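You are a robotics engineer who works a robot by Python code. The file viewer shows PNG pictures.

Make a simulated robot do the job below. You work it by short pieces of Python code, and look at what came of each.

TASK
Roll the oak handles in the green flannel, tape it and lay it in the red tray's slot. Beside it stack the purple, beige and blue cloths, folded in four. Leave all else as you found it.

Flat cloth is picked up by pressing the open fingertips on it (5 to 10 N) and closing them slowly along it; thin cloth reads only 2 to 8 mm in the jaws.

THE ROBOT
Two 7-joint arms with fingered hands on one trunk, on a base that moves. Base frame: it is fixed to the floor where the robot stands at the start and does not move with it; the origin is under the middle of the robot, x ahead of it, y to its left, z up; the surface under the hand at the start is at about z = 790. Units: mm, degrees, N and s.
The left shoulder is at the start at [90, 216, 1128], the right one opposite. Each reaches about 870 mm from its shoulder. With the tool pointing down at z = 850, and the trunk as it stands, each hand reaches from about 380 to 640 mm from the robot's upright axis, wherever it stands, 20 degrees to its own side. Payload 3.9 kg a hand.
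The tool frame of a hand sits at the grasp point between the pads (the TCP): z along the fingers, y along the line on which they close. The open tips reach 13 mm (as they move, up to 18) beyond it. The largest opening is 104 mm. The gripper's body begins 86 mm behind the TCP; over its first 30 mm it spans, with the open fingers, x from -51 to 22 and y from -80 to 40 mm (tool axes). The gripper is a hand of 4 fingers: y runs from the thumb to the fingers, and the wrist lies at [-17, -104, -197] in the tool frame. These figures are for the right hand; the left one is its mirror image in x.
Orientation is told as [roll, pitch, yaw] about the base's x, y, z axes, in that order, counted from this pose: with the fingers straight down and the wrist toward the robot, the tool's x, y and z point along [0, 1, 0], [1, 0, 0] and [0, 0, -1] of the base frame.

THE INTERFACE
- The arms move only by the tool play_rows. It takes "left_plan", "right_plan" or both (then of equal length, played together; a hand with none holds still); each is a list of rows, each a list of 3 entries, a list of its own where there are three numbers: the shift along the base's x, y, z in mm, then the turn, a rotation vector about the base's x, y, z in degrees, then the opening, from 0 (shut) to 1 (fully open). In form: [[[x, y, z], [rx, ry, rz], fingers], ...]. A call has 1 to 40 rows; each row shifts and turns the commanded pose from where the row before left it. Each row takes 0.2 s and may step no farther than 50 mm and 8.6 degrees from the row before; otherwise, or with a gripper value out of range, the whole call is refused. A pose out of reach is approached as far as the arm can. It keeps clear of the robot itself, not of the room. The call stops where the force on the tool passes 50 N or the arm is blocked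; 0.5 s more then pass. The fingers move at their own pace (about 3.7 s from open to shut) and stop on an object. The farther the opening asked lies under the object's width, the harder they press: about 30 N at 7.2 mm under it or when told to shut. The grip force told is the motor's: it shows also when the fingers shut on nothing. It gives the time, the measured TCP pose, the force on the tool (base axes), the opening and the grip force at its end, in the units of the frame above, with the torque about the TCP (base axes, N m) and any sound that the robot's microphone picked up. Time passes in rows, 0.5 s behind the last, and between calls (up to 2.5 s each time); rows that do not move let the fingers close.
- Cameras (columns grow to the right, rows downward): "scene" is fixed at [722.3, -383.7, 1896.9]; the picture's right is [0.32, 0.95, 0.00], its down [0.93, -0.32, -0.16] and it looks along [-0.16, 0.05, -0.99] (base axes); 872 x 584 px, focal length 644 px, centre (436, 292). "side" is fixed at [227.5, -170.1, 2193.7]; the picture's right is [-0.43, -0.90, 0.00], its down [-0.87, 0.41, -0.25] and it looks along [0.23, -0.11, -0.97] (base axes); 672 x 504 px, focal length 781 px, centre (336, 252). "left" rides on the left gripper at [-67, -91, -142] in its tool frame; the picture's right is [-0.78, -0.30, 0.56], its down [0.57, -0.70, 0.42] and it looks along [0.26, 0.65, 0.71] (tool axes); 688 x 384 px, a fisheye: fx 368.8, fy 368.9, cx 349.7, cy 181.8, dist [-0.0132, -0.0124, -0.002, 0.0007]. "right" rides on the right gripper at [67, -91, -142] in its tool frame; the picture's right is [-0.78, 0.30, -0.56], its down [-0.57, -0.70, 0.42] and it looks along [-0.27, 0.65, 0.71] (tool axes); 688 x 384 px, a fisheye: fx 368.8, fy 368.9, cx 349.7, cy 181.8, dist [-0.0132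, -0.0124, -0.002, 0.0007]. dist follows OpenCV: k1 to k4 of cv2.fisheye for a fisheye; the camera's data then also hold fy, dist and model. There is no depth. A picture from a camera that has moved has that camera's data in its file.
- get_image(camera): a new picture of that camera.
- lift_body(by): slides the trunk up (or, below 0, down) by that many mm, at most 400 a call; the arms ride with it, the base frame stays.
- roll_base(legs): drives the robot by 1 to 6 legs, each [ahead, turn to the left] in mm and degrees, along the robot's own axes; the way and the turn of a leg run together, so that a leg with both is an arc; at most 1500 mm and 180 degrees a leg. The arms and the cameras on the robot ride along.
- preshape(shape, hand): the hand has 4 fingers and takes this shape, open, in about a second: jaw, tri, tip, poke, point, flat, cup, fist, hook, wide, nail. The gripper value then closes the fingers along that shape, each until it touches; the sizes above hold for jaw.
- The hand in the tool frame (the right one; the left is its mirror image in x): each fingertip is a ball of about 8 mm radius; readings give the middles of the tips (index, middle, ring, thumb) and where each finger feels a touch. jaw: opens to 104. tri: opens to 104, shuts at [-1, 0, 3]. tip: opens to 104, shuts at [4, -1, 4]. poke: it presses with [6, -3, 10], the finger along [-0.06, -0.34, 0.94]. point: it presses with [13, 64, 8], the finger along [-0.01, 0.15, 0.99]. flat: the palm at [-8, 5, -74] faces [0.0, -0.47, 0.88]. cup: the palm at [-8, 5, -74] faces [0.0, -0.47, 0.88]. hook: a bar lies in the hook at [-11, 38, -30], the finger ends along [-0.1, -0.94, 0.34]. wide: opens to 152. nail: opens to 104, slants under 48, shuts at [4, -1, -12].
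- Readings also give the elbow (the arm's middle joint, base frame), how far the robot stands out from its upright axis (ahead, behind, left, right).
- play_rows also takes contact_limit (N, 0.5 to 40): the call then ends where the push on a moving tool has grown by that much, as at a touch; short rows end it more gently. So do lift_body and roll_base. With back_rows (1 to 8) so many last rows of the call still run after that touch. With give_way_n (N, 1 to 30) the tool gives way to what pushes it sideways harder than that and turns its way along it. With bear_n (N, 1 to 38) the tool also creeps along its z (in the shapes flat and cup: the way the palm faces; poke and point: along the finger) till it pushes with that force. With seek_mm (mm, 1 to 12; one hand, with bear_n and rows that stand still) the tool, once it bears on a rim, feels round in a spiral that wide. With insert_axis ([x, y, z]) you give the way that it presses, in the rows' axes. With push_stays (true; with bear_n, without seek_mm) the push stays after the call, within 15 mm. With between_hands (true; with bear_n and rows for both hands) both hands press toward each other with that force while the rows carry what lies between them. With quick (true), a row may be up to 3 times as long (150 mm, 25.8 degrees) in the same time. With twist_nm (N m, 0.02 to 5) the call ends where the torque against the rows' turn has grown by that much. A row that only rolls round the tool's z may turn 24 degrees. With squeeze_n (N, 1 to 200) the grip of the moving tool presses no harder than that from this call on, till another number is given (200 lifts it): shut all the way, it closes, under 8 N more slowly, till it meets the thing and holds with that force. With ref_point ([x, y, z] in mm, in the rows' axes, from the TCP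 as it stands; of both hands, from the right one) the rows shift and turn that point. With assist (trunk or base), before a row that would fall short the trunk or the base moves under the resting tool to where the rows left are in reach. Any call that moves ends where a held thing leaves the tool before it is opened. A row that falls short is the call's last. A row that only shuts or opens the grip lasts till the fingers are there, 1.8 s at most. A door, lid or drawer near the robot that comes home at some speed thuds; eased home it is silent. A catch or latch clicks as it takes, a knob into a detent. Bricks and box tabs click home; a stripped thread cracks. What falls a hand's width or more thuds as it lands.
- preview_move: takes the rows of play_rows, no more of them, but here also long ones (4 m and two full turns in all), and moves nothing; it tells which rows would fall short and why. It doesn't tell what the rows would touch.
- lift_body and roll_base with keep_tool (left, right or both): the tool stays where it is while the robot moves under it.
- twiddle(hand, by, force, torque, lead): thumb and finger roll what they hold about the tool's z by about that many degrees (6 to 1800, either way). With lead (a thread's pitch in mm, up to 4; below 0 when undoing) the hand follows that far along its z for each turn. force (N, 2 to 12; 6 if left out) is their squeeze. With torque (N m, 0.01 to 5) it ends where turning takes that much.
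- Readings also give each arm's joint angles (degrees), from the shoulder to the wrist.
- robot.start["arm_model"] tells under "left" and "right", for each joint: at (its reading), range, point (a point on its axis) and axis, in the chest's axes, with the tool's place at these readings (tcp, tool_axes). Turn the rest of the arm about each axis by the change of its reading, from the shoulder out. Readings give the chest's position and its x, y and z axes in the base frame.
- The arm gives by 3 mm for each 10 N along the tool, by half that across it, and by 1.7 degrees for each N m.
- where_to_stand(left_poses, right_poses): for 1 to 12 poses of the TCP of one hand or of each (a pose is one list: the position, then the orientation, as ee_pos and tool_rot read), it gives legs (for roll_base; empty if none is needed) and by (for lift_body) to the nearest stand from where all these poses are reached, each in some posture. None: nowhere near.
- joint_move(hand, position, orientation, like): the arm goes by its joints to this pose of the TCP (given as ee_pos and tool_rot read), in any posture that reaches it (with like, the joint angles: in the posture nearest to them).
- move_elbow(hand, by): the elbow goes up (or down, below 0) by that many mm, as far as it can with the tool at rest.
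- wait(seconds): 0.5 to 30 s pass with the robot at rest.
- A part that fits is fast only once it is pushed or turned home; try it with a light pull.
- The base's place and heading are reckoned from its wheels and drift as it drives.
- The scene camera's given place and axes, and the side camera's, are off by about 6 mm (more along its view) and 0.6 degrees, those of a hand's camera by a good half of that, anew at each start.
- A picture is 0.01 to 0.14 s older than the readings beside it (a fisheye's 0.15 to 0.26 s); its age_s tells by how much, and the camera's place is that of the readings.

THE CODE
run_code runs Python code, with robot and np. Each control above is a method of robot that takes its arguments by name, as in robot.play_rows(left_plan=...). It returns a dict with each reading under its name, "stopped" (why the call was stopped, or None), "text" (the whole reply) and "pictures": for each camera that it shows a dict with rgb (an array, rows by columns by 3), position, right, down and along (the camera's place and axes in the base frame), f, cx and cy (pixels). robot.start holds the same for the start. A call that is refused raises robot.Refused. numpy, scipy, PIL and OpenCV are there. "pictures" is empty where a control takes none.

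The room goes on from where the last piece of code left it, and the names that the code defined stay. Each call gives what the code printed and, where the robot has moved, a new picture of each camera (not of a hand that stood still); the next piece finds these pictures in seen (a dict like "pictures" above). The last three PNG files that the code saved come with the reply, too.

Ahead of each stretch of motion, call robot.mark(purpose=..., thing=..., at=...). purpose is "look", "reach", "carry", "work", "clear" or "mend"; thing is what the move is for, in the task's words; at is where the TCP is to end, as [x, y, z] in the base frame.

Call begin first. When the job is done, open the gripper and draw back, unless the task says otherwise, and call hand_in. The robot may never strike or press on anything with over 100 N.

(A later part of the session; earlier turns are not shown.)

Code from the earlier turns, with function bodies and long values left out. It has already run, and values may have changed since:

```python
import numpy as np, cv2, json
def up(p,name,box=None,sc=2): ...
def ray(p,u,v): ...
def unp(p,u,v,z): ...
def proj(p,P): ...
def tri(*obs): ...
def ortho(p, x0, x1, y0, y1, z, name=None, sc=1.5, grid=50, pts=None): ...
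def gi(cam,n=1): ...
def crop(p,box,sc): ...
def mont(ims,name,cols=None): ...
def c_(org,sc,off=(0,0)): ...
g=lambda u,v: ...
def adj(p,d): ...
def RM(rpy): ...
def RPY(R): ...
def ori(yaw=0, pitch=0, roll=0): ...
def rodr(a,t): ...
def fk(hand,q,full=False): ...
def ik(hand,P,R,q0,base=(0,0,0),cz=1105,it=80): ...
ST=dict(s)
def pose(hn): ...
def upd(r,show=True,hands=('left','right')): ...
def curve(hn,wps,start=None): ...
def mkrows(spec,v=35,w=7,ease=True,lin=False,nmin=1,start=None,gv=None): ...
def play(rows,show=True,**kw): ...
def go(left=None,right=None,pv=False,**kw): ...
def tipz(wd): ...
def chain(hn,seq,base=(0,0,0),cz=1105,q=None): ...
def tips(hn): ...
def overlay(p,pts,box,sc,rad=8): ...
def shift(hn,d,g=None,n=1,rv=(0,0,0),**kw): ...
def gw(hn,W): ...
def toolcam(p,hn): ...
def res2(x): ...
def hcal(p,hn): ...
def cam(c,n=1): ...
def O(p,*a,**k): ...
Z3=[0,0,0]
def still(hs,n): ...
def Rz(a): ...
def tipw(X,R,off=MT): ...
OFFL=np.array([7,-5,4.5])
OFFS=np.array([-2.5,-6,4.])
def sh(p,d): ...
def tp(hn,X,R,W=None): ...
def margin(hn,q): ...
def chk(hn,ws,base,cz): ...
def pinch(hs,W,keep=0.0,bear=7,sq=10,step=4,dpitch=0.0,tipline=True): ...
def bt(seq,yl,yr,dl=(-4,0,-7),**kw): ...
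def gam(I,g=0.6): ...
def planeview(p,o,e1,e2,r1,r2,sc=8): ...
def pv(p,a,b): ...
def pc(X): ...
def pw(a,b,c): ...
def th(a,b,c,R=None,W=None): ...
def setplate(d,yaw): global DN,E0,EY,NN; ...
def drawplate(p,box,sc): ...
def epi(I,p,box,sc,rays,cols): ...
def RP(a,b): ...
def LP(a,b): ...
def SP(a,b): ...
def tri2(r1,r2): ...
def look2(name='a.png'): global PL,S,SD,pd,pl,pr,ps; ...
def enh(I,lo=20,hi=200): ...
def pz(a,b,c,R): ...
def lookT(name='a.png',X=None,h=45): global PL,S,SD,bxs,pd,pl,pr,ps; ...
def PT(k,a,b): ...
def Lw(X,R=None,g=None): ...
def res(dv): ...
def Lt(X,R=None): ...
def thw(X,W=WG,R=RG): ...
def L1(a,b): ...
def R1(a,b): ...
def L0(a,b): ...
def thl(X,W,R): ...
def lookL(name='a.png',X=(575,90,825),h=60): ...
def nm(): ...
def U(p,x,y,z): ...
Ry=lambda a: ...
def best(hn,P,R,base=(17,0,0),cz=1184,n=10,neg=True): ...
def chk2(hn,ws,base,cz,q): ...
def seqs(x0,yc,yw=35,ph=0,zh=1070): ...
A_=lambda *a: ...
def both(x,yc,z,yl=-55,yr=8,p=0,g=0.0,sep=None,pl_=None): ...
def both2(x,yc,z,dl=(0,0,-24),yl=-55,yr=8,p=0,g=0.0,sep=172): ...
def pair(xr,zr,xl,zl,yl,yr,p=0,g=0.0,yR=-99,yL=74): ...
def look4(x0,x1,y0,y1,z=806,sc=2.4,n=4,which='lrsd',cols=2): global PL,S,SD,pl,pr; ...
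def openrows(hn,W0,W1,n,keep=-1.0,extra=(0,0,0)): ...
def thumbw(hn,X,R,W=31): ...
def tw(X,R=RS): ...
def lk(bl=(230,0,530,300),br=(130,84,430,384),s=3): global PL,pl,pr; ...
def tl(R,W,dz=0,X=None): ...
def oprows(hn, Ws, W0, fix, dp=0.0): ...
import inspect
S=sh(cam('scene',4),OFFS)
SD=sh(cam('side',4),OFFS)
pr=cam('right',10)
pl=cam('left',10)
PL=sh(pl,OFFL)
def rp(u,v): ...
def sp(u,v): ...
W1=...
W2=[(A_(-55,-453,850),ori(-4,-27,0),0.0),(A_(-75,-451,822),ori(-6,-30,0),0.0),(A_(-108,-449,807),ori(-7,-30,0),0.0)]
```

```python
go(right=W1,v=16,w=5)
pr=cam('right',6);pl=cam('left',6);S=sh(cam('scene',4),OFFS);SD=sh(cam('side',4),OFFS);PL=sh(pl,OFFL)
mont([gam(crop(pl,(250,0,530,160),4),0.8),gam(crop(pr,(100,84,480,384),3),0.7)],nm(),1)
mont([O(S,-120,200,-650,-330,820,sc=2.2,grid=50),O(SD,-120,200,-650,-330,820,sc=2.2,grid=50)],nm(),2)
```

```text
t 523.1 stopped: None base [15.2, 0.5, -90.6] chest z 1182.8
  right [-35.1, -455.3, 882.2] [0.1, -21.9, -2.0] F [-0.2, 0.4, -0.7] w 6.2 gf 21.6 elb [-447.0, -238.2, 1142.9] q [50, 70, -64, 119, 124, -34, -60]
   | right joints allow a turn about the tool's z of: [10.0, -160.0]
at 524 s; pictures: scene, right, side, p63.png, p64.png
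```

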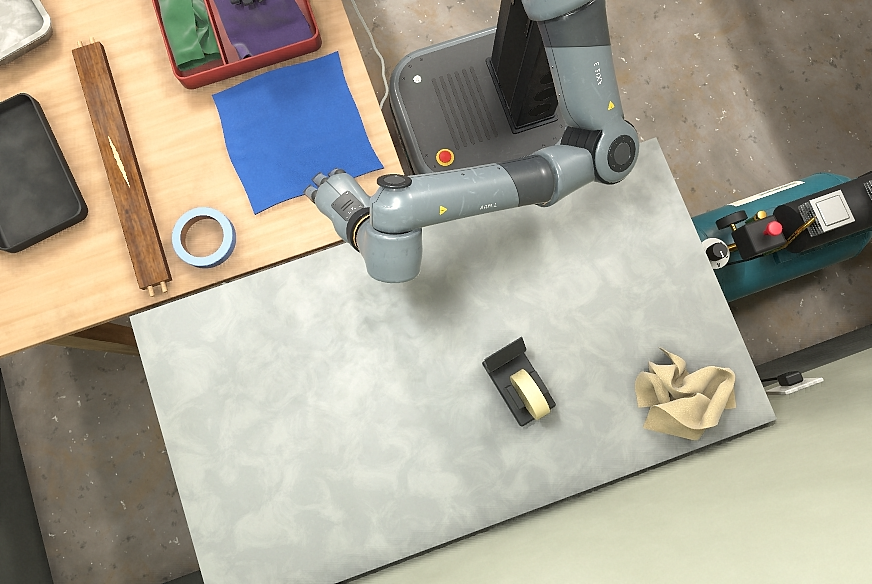

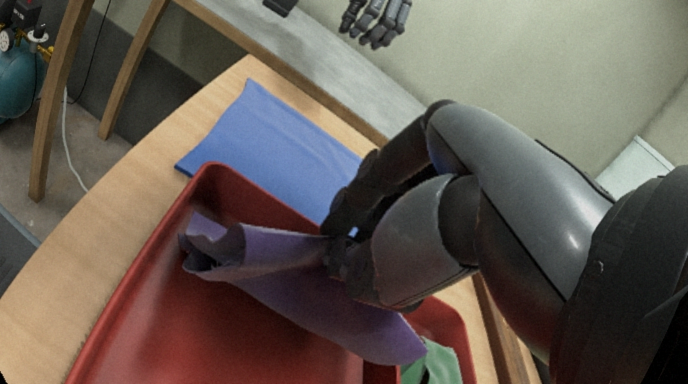

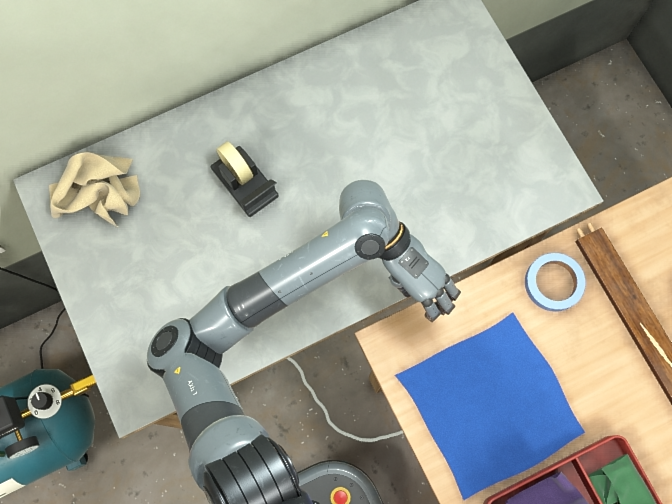

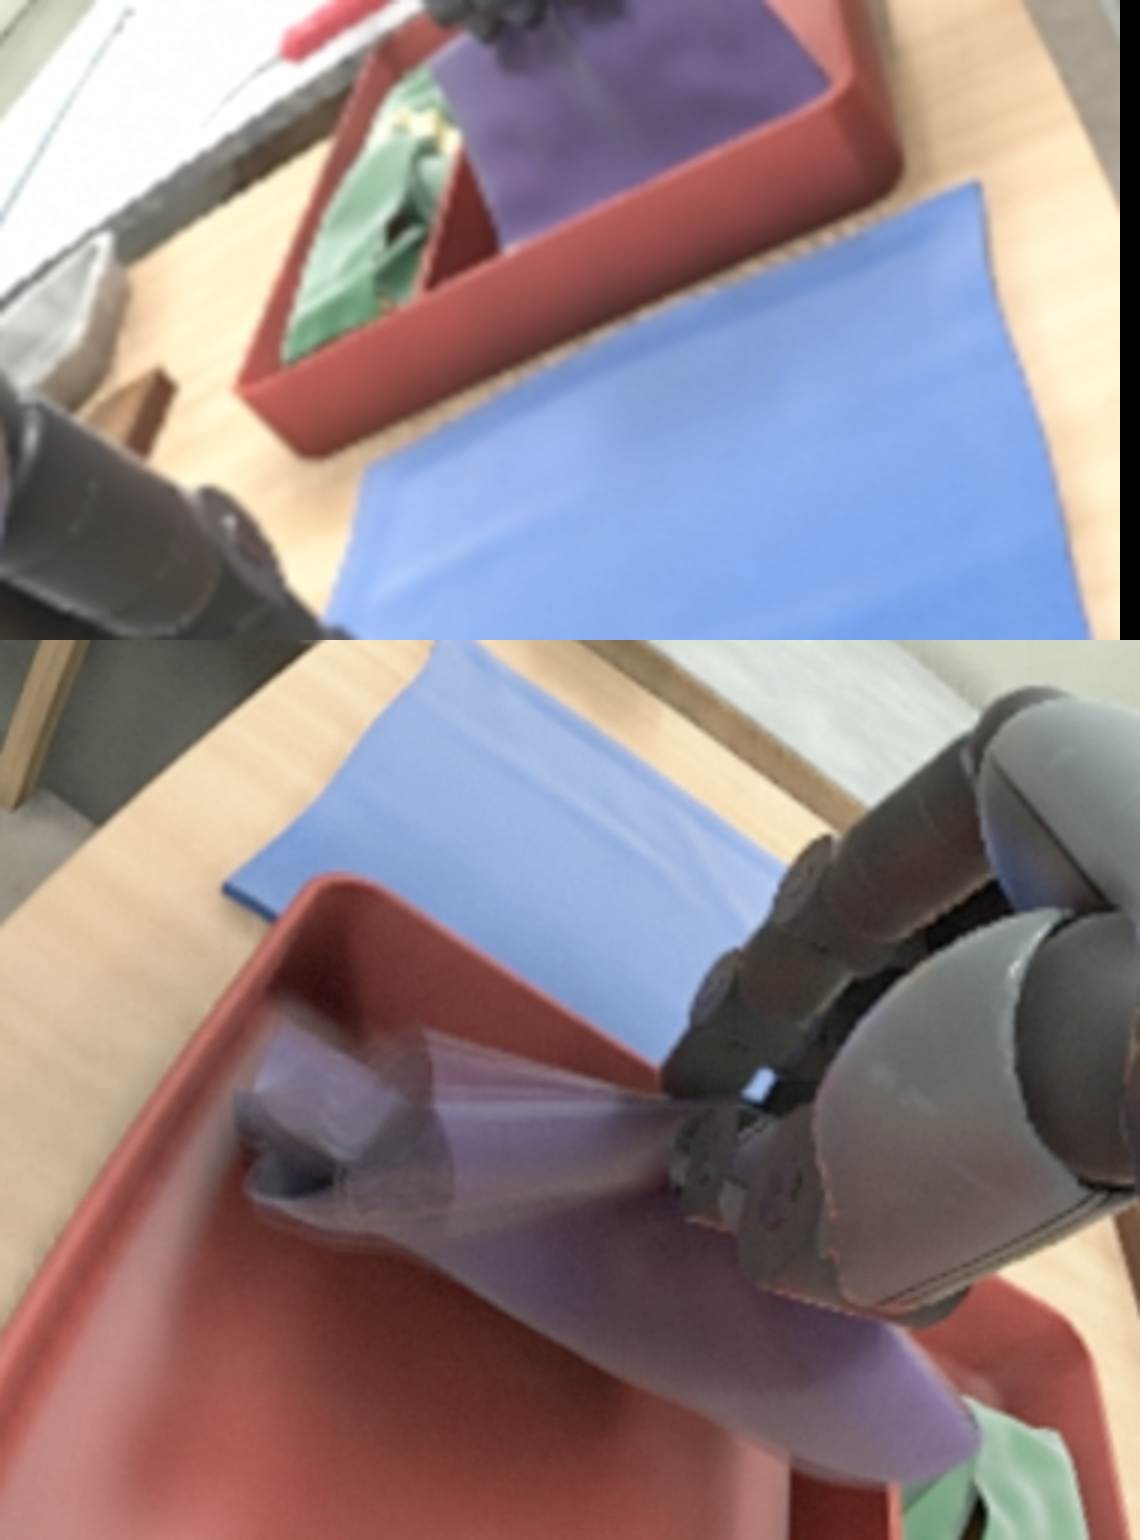

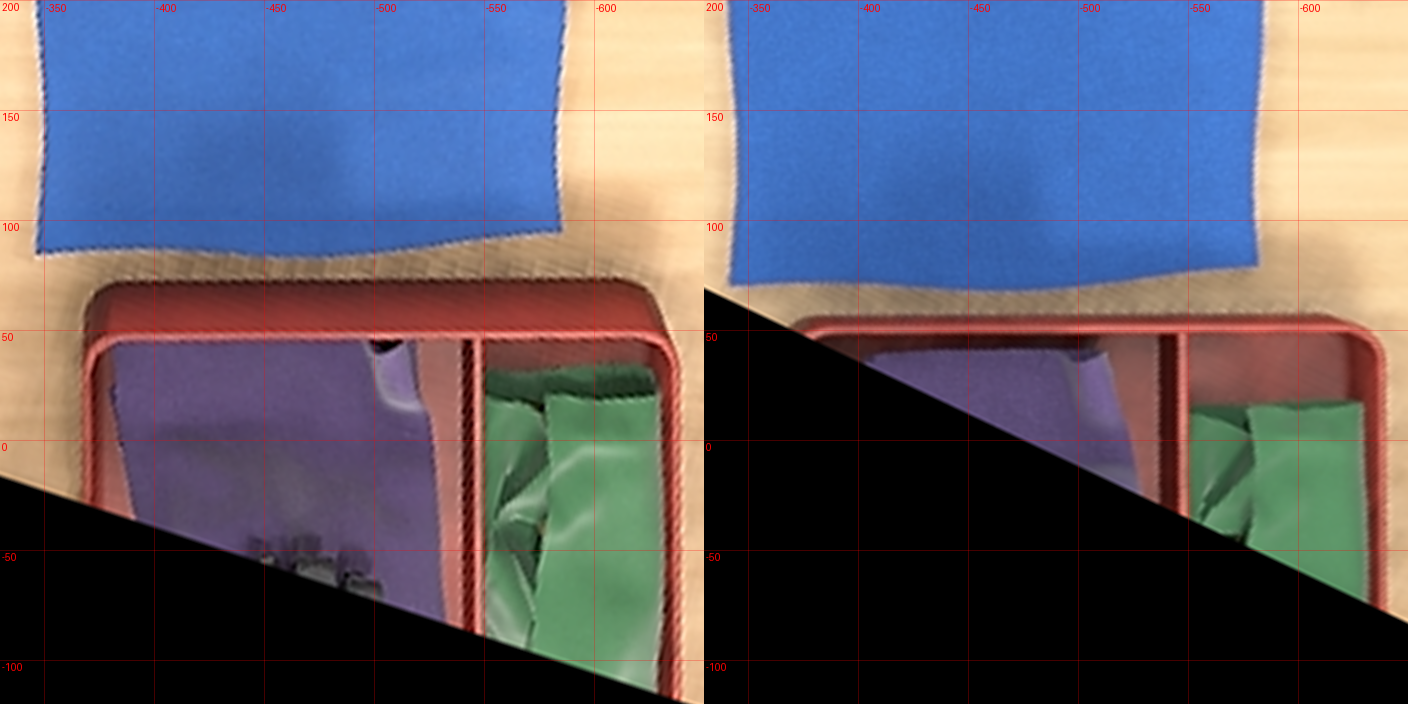

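```python
W2=[(A_(-62,-453,858),ori(-4,-27,0),0.0),(A_(-84,-451,828),ori(-6,-30,0),0.0),(A_(-104,-450,808),ori(-7,-30,0),0.0)]
go(right=W2,pv=True)
go(right=W2,v=10,w=5,contact_limit=6)
pr=cam('right',6);pl=cam('left',6);S=sh(cam('scene',4),OFFS);SD=sh(cam('side',4),OFFS);PL=sh(pl,OFFL)
mont([gam(crop(pl,(250,0,530,160),4),0.8),gam(crop(pr,(100,84,480,384),3),0.7)],nm(),1)
mont([O(S,-120,100,-650,-330,790,sc=2.2,grid=50),O(SD,-120,100,-650,-330,790,sc=2.2,grid=50)],nm(),2)
```

```text
5 rows: every row is in reach
right fingertips at the last pose, as now bent (base frame): [[-92.0, -443.0, 811.0], [-95.0, -462.0, 811.0], [-103.0, -480.0, 812.0], [-106.0, -449.0, 808.0]]
t 528.1 stopped: None base [15.2, 0.5, -90.6] chest z 1181.7
  right [-103.6, -449.8, 808.2] [-0.2, -30.3, -6.6] F [-0.1, 0.4, -0.5] w 6.0 gf 21.6 elb [-459.9, -182.8, 1089.9] q [28, 69, -51, 107, 140, -40, -89]
   | right joints allow a turn about the tool's z of: [70.0, -150.0]
at 528 s; pictures: scene, right, side, p65.png, p66.png
```

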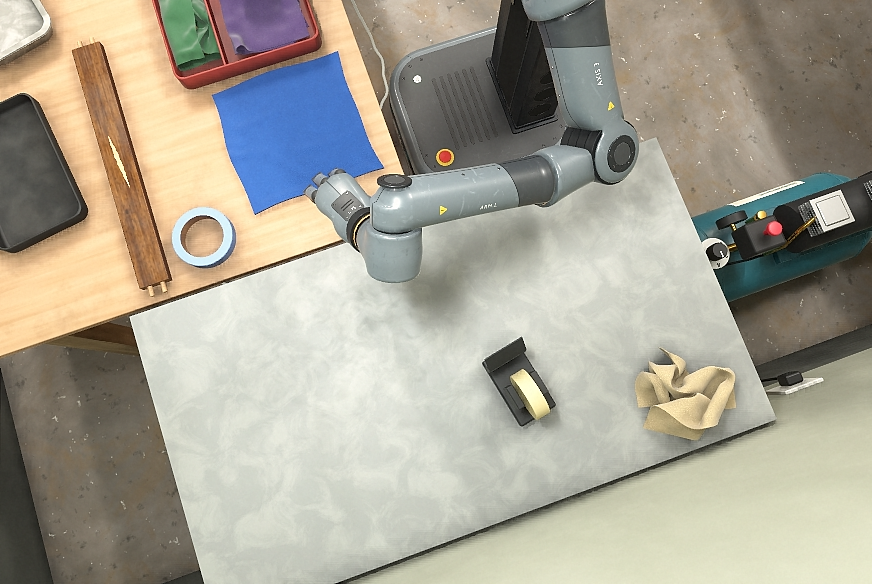

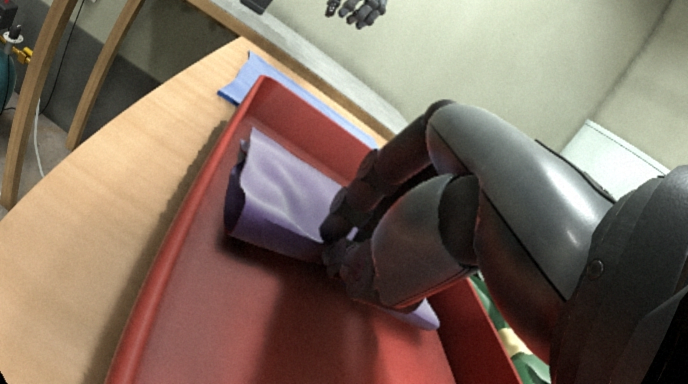

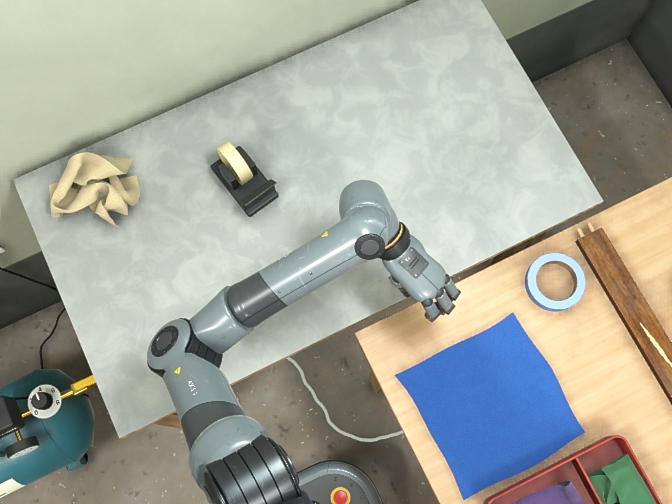

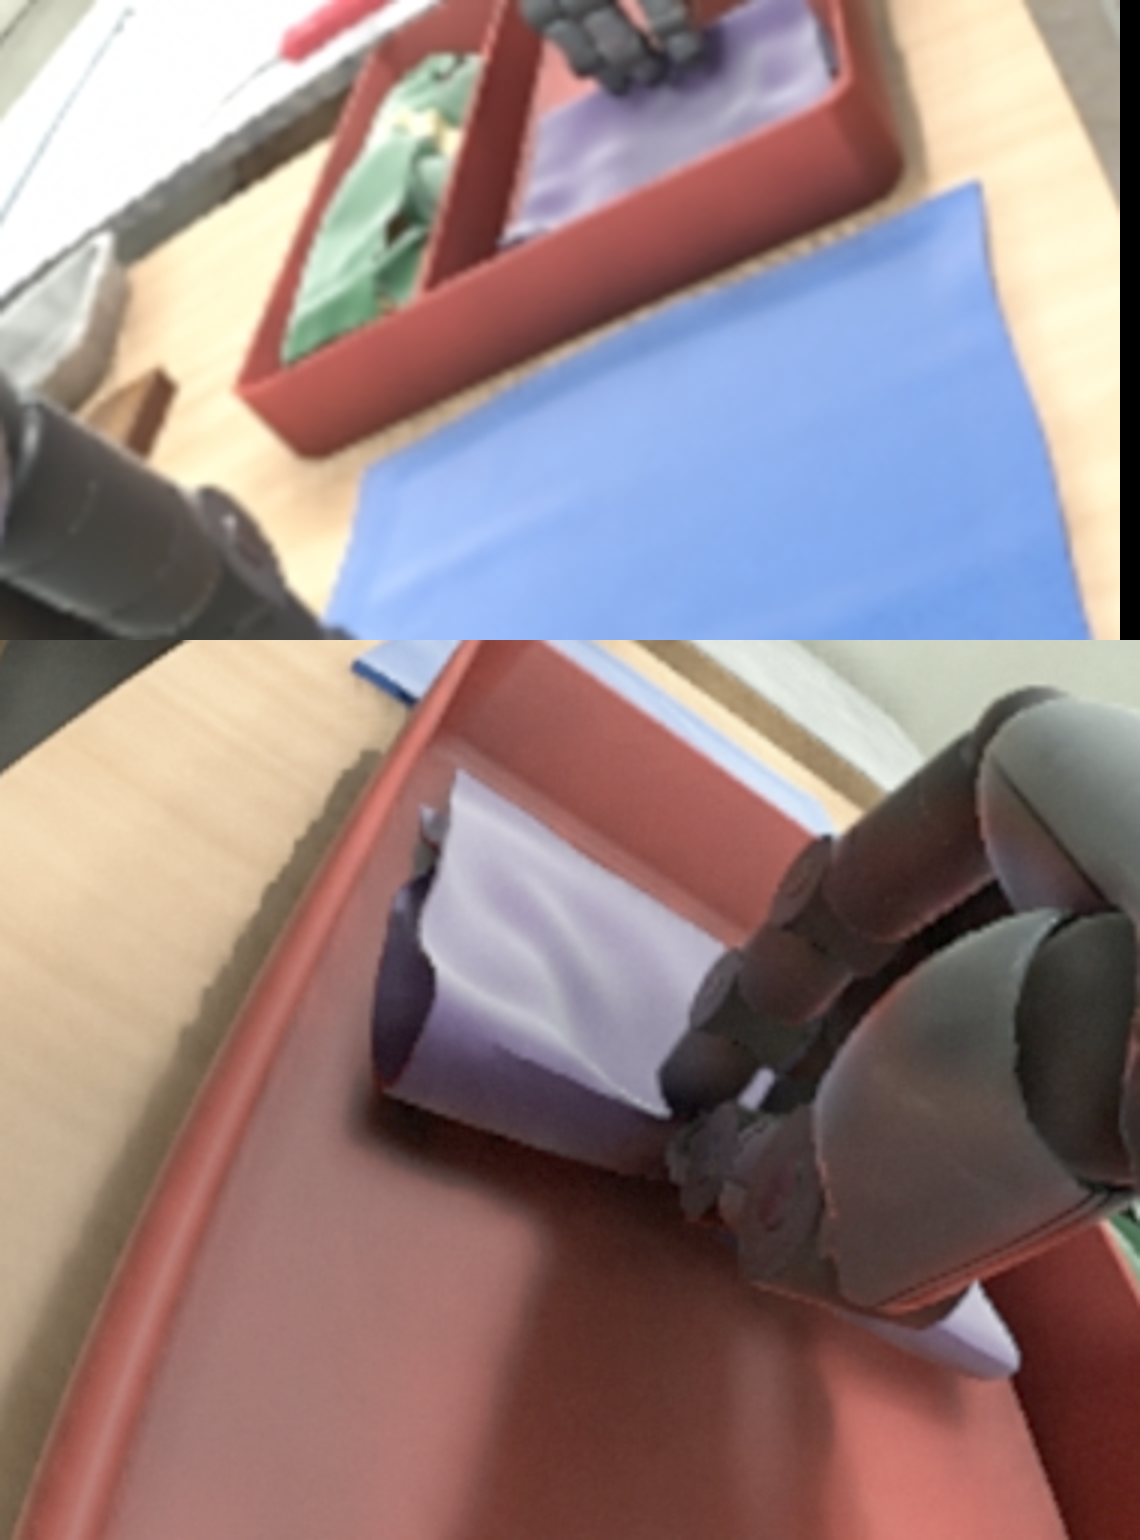

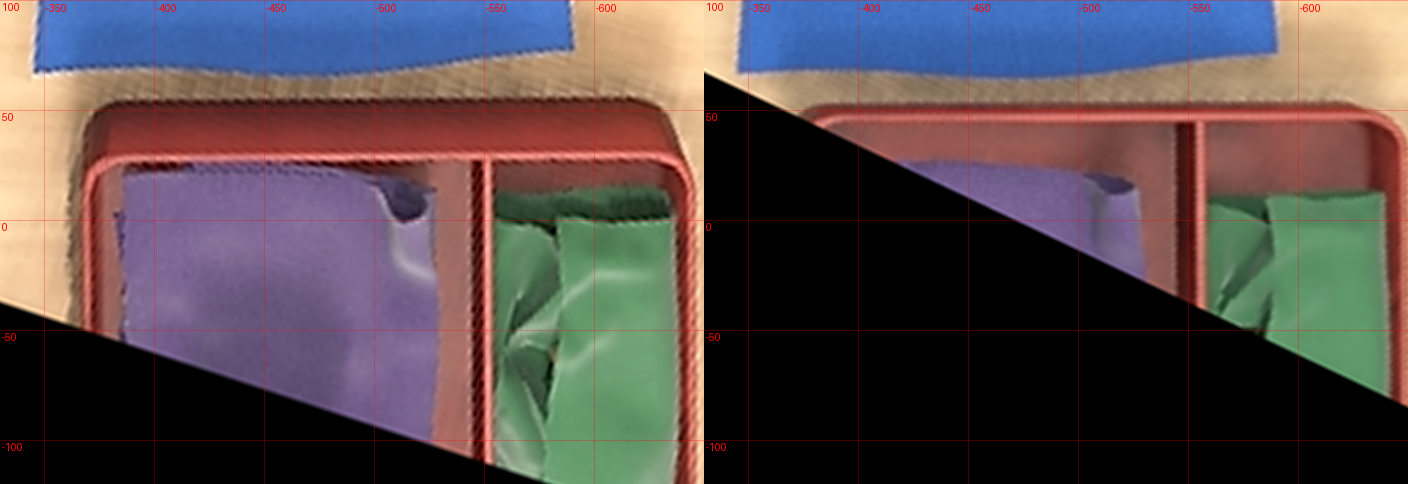

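```python
robot.mark(purpose="clear",thing="purple cloth",at=[-120,-450,900])
g=gw('right',28)
rows=[[[-1,0,1.5],Z3,gw('right',14)],[[-1,0,2],Z3,gw('right',19)],[[-2,0,2],Z3,gw('right',24)],[[-3,0,2],Z3,g],[[-5,0,2],Z3,g],[[-7,0,3],Z3,g],[[-7,0,6],Z3,g],[[-4,0,12],Z3,g]]
play({'right_plan':rows})
go(right=[(A_(-125,-450,900),ori(-15,-15,0),gw('right',35))],v=25)
pr=cam('right',6);pl=cam('left',6);S=sh(cam('scene',4),OFFS);SD=sh(cam('side',4),OFFS);PL=sh(pl,OFFL)
mont([gam(crop(pl,(250,0,530,160),4),0.8),gam(crop(pr,(100,84,480,384),3),0.7)],nm(),1)
mont([O(S,-160,100,-650,-330,790,sc=2.2,grid=50),O(pr,-160,100,-650,-330,790,sc=2.2,grid=50)],nm(),2)
```

```text
t 530.4 stopped: None base [15.2, 0.5, -90.6] chest z 1182.0
  right [-133.8, -449.7, 838.6] [-0.2, -30.2, -7.1] F [-0.4, 0.3, -0.9] w 27.6 gf 0.0 elb [-474.0, -169.0, 1117.1] q [27, 76, -48, 109, 145, -43, -90]
   | right joints allow a turn about the tool's z of: [80.0, -140.0]
t 531.6 stopped: None base [15.2, 0.5, -90.6] chest z 1181.9
  right [-125.2, -450.0, 899.9] [0.2, -15.0, -14.7] F [-0.4, 0.4, -0.4] w 35.6 gf 0.2 elb [-481.0, -175.1, 1197.0] q [45, 88, -61, 129, 119, -30, -48]
   | right joints allow a turn about the tool's z of: [10.0, -180.0]
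at 532 s; pictures: scene, right, side, p67.png, p68.png
```

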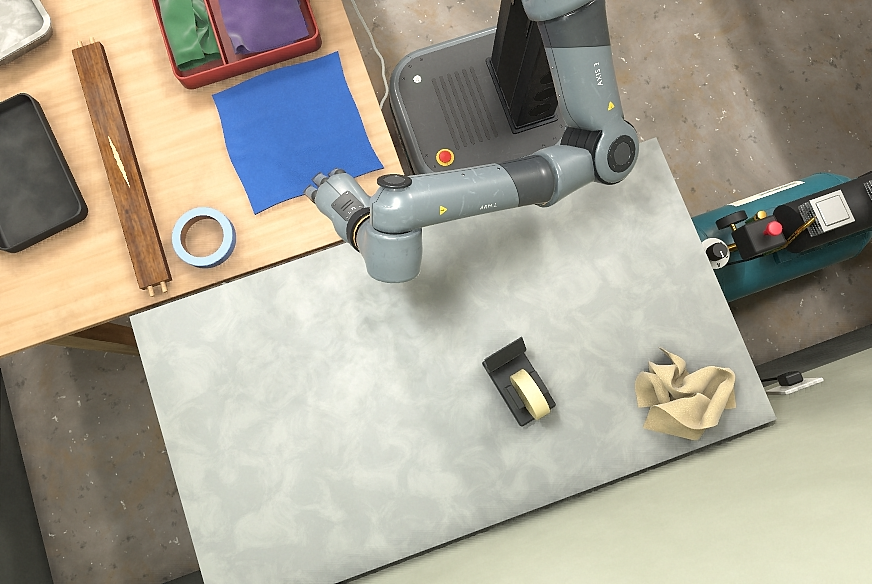

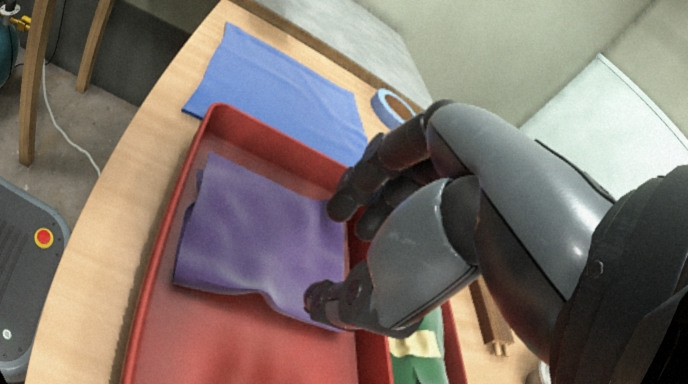

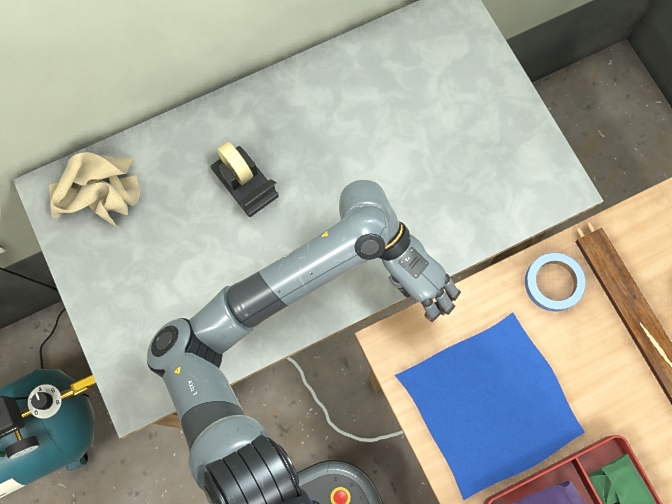

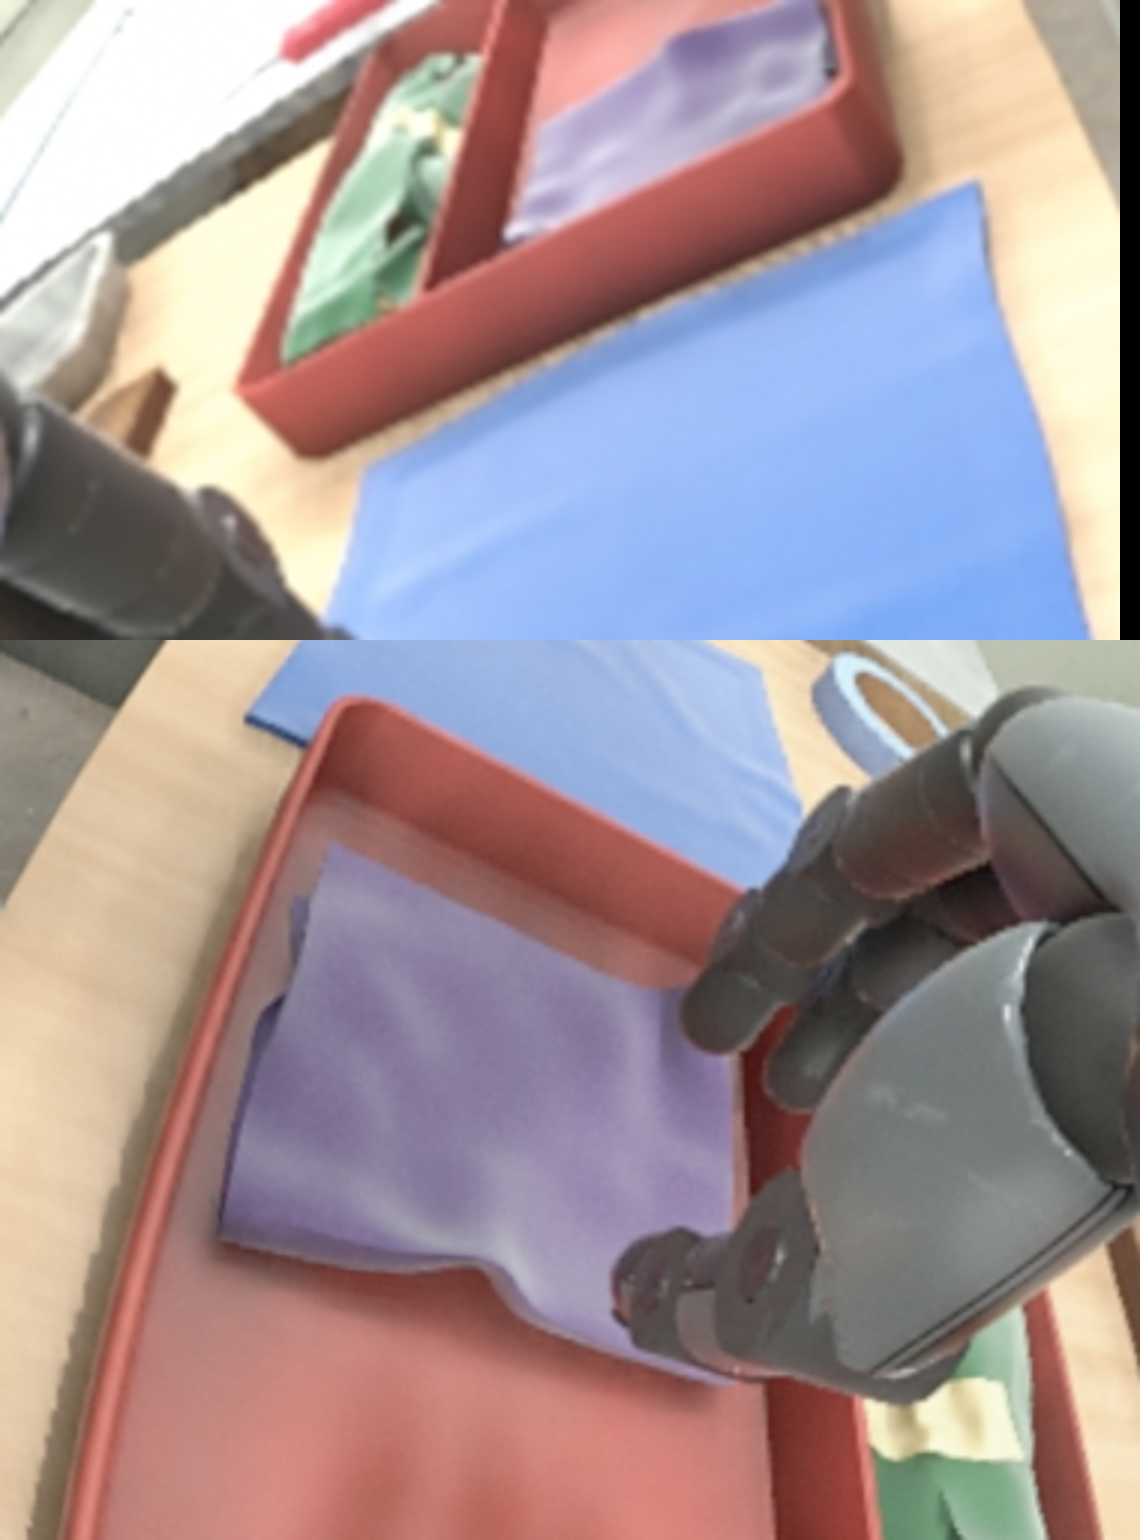

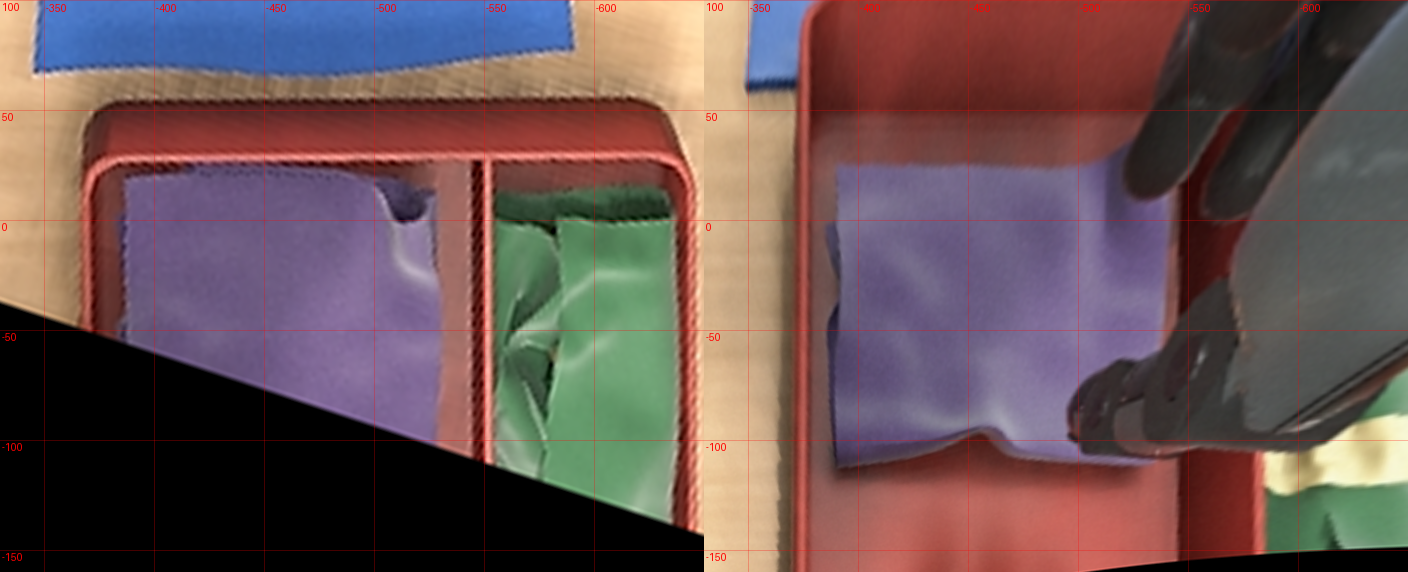

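```python
S=sh(cam('scene',16),OFFS);SD=sh(cam('side',16),OFFS)
mont([gam(O(S,730,960,-80,150,830,sc=4.2,grid=50),1.3),gam(O(SD,730,960,-80,150,830,sc=4.2,grid=50),1.3)],nm(),2)
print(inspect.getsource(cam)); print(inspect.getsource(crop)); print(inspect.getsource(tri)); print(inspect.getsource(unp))
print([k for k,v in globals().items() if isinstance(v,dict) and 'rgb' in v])
```

```text
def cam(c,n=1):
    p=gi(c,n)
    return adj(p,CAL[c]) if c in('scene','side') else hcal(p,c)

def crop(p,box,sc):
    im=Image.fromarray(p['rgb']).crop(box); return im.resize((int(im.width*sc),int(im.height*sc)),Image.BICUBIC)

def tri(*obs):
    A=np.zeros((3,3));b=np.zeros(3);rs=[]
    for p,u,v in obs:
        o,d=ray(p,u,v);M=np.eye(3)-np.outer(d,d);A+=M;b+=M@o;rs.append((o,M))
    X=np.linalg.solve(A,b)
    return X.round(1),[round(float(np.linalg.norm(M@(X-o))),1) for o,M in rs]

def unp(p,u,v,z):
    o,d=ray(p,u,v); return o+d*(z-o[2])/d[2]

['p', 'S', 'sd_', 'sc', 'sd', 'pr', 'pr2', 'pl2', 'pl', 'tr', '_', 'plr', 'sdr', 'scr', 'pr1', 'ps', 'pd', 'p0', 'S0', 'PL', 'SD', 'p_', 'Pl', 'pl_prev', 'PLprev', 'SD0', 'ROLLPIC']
at 532 s; pictures: p69.png
```

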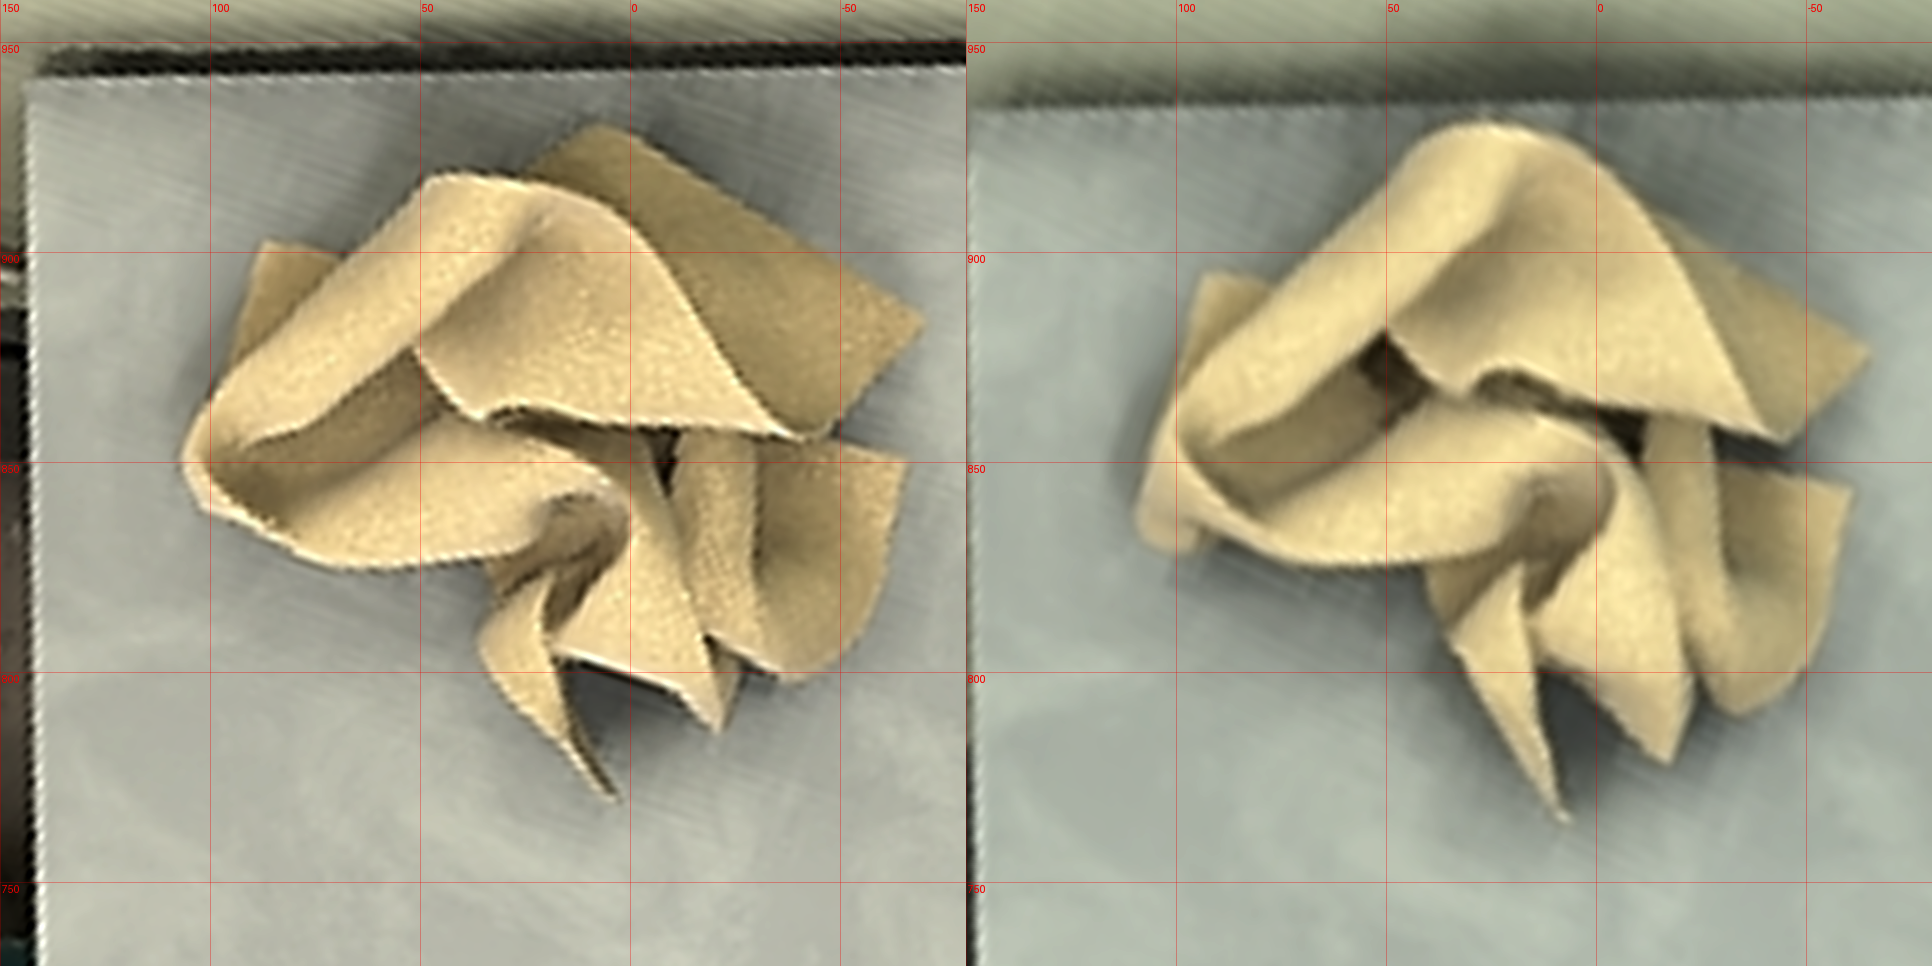

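```python
def ob(p,px,py,x1=960,y1=150,sc=4.2,z=830):
    X=np.array([x1-py/sc,y1-px/sc,z]);u,v=proj(p,X)[:2] if np.ndim(proj(p,X))==1 else proj(p,X)[0][:2]
    return (p,u,v)
for nme,a,b in [('D tip',(618,800),(1568,824)),('D peak',(550,572),(1520,565)),('D left',(480,648),(1457,645)),('pleat tip',(718,730),(1668,765)),('pleat left',(555,652),(1530,630)),('C',(908,463),(1852,488)),('C near',(790,682),(1738,714)),('B',(922,322),(1870,350)),('A',(265,242),(1208,272)),('top',(415,350),(1385,330)),('B edge',(805,438),(1783,442)),('knob',(600,480),(1590,460))]:
    print(nme,tri(ob(S,*a),ob(SD,b[0]-966,b[1])))
Wt=[(A_(-110,-470,925),ori(-35,-8,0),gw('right',35)),(A_(-95,-520,935),ori(-65,0,0),gw('right',35))]
go(right=Wt,pv=True)
print(chk2('right',Wt,(15.2,0.5,-90.7),1182.4,ST['right_joint angles']))
```

```text
D tip (array([770.3,   8.9, 813.5]), [0.0, 0.0])
D peak (array([823.4,  17.4, 834.7]), [0.0, 0.0])
D left (array([804.8,  33. , 835.1]), [0.9, 0.9])
pleat tip (array([787.2, -14. , 807.9]), [0.7, 0.7])
pleat left (array([804. ,  13.4, 843.3]), [0.5, 0.5])
C (array([852.4, -59.7, 810. ]), [0.6, 0.6])
C near (array([799. , -31.3, 808.5]), [0.3, 0.3])
B (array([886.4, -63.5, 809.6]), [0.0, 0.0])
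A (array([906.1,  96.8, 807.6]), [0.0, 0.0])
top (array([875.6,  47.7, 840.7]), [0.9, 0.9])
B edge (array([854.6, -43.6, 832.3]), [1.4, 1.4])
knob (array([ 8.431e+02, -1.000e-01,  8.476e+02]), [1.0, 1.0])
10 rows: every row is in reach
right fingertips at the last pose, as now bent (base frame): [[-76.0, -539.0, 931.0], [-94.0, -548.0, 931.0], [-114.0, -556.0, 934.0], [-106.0, -496.0, 932.0]]
['e0 m7 j6 -30', 'e0 m13 j6 -61']
at 532 s; pictures: scene, side
```

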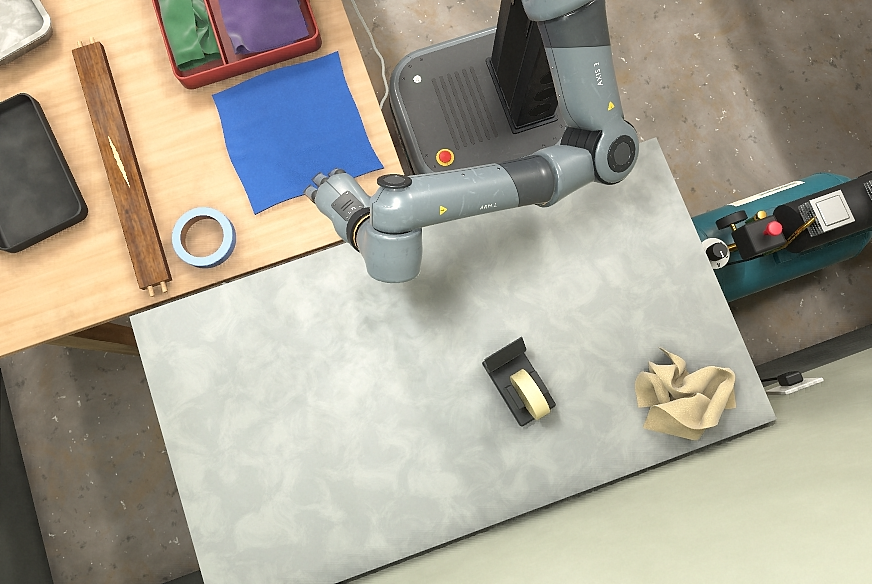

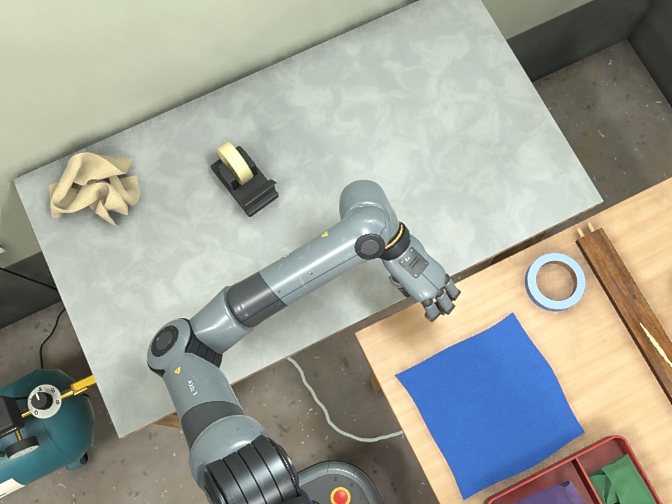

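```python
robot.mark(purpose="clear",thing="purple cloth",at=[-95,-520,935])
go(right=Wt,v=30,w=7)
robot.mark(purpose="reach",thing="beige cloth",at=[785,15,822])
r=upd(robot.roll_base(legs=[[0,90.6],[90,0]]))
pr=cam('right',8);pl=cam('left',8);PL=sh(pl,OFFL)
mont([gam(crop(pl,(0,0,688,384),1.5),0.8),gam(crop(pr,(0,0,688,384),1.5),0.8)],nm(),1)
```

```text
t 533.9 stopped: None base [15.2, 0.5, -90.6] chest z 1182.5
  right [-94.3, -520.2, 935.6] [0.1, 0.0, -65.3] F [-0.2, 0.4, 0.0] w 35.6 gf 0.1 elb [-447.0, -242.1, 1163.0] q [55, 73, -68, 132, 46, -57, 57]
   | right joints allow a turn about the tool's z of: [110.0, -220.0]
t 539.4 stopped: None base [106.7, 2.7, 0.7] chest z 1182.6
  left [510.3, 383.4, 912.6] [0.1, -11.8, -64.6] F [-0.4, -0.1, -0.2] w 36.3 gf 0.0 elb [131.1, 446.2, 997.7] q [-14, 47, 28, 118, 98, -89, -56]
  right [627.0, -100.0, 935.6] [-0.1, 0.0, 26.0] F [-0.4, -0.2, -0.2] w 35.6 gf 0.1 elb [356.9, -457.8, 1162.9] q [55, 73, -68, 132, 45, -57, 57]
at 539 s; pictures: scene, right, left, side, p70.png
```

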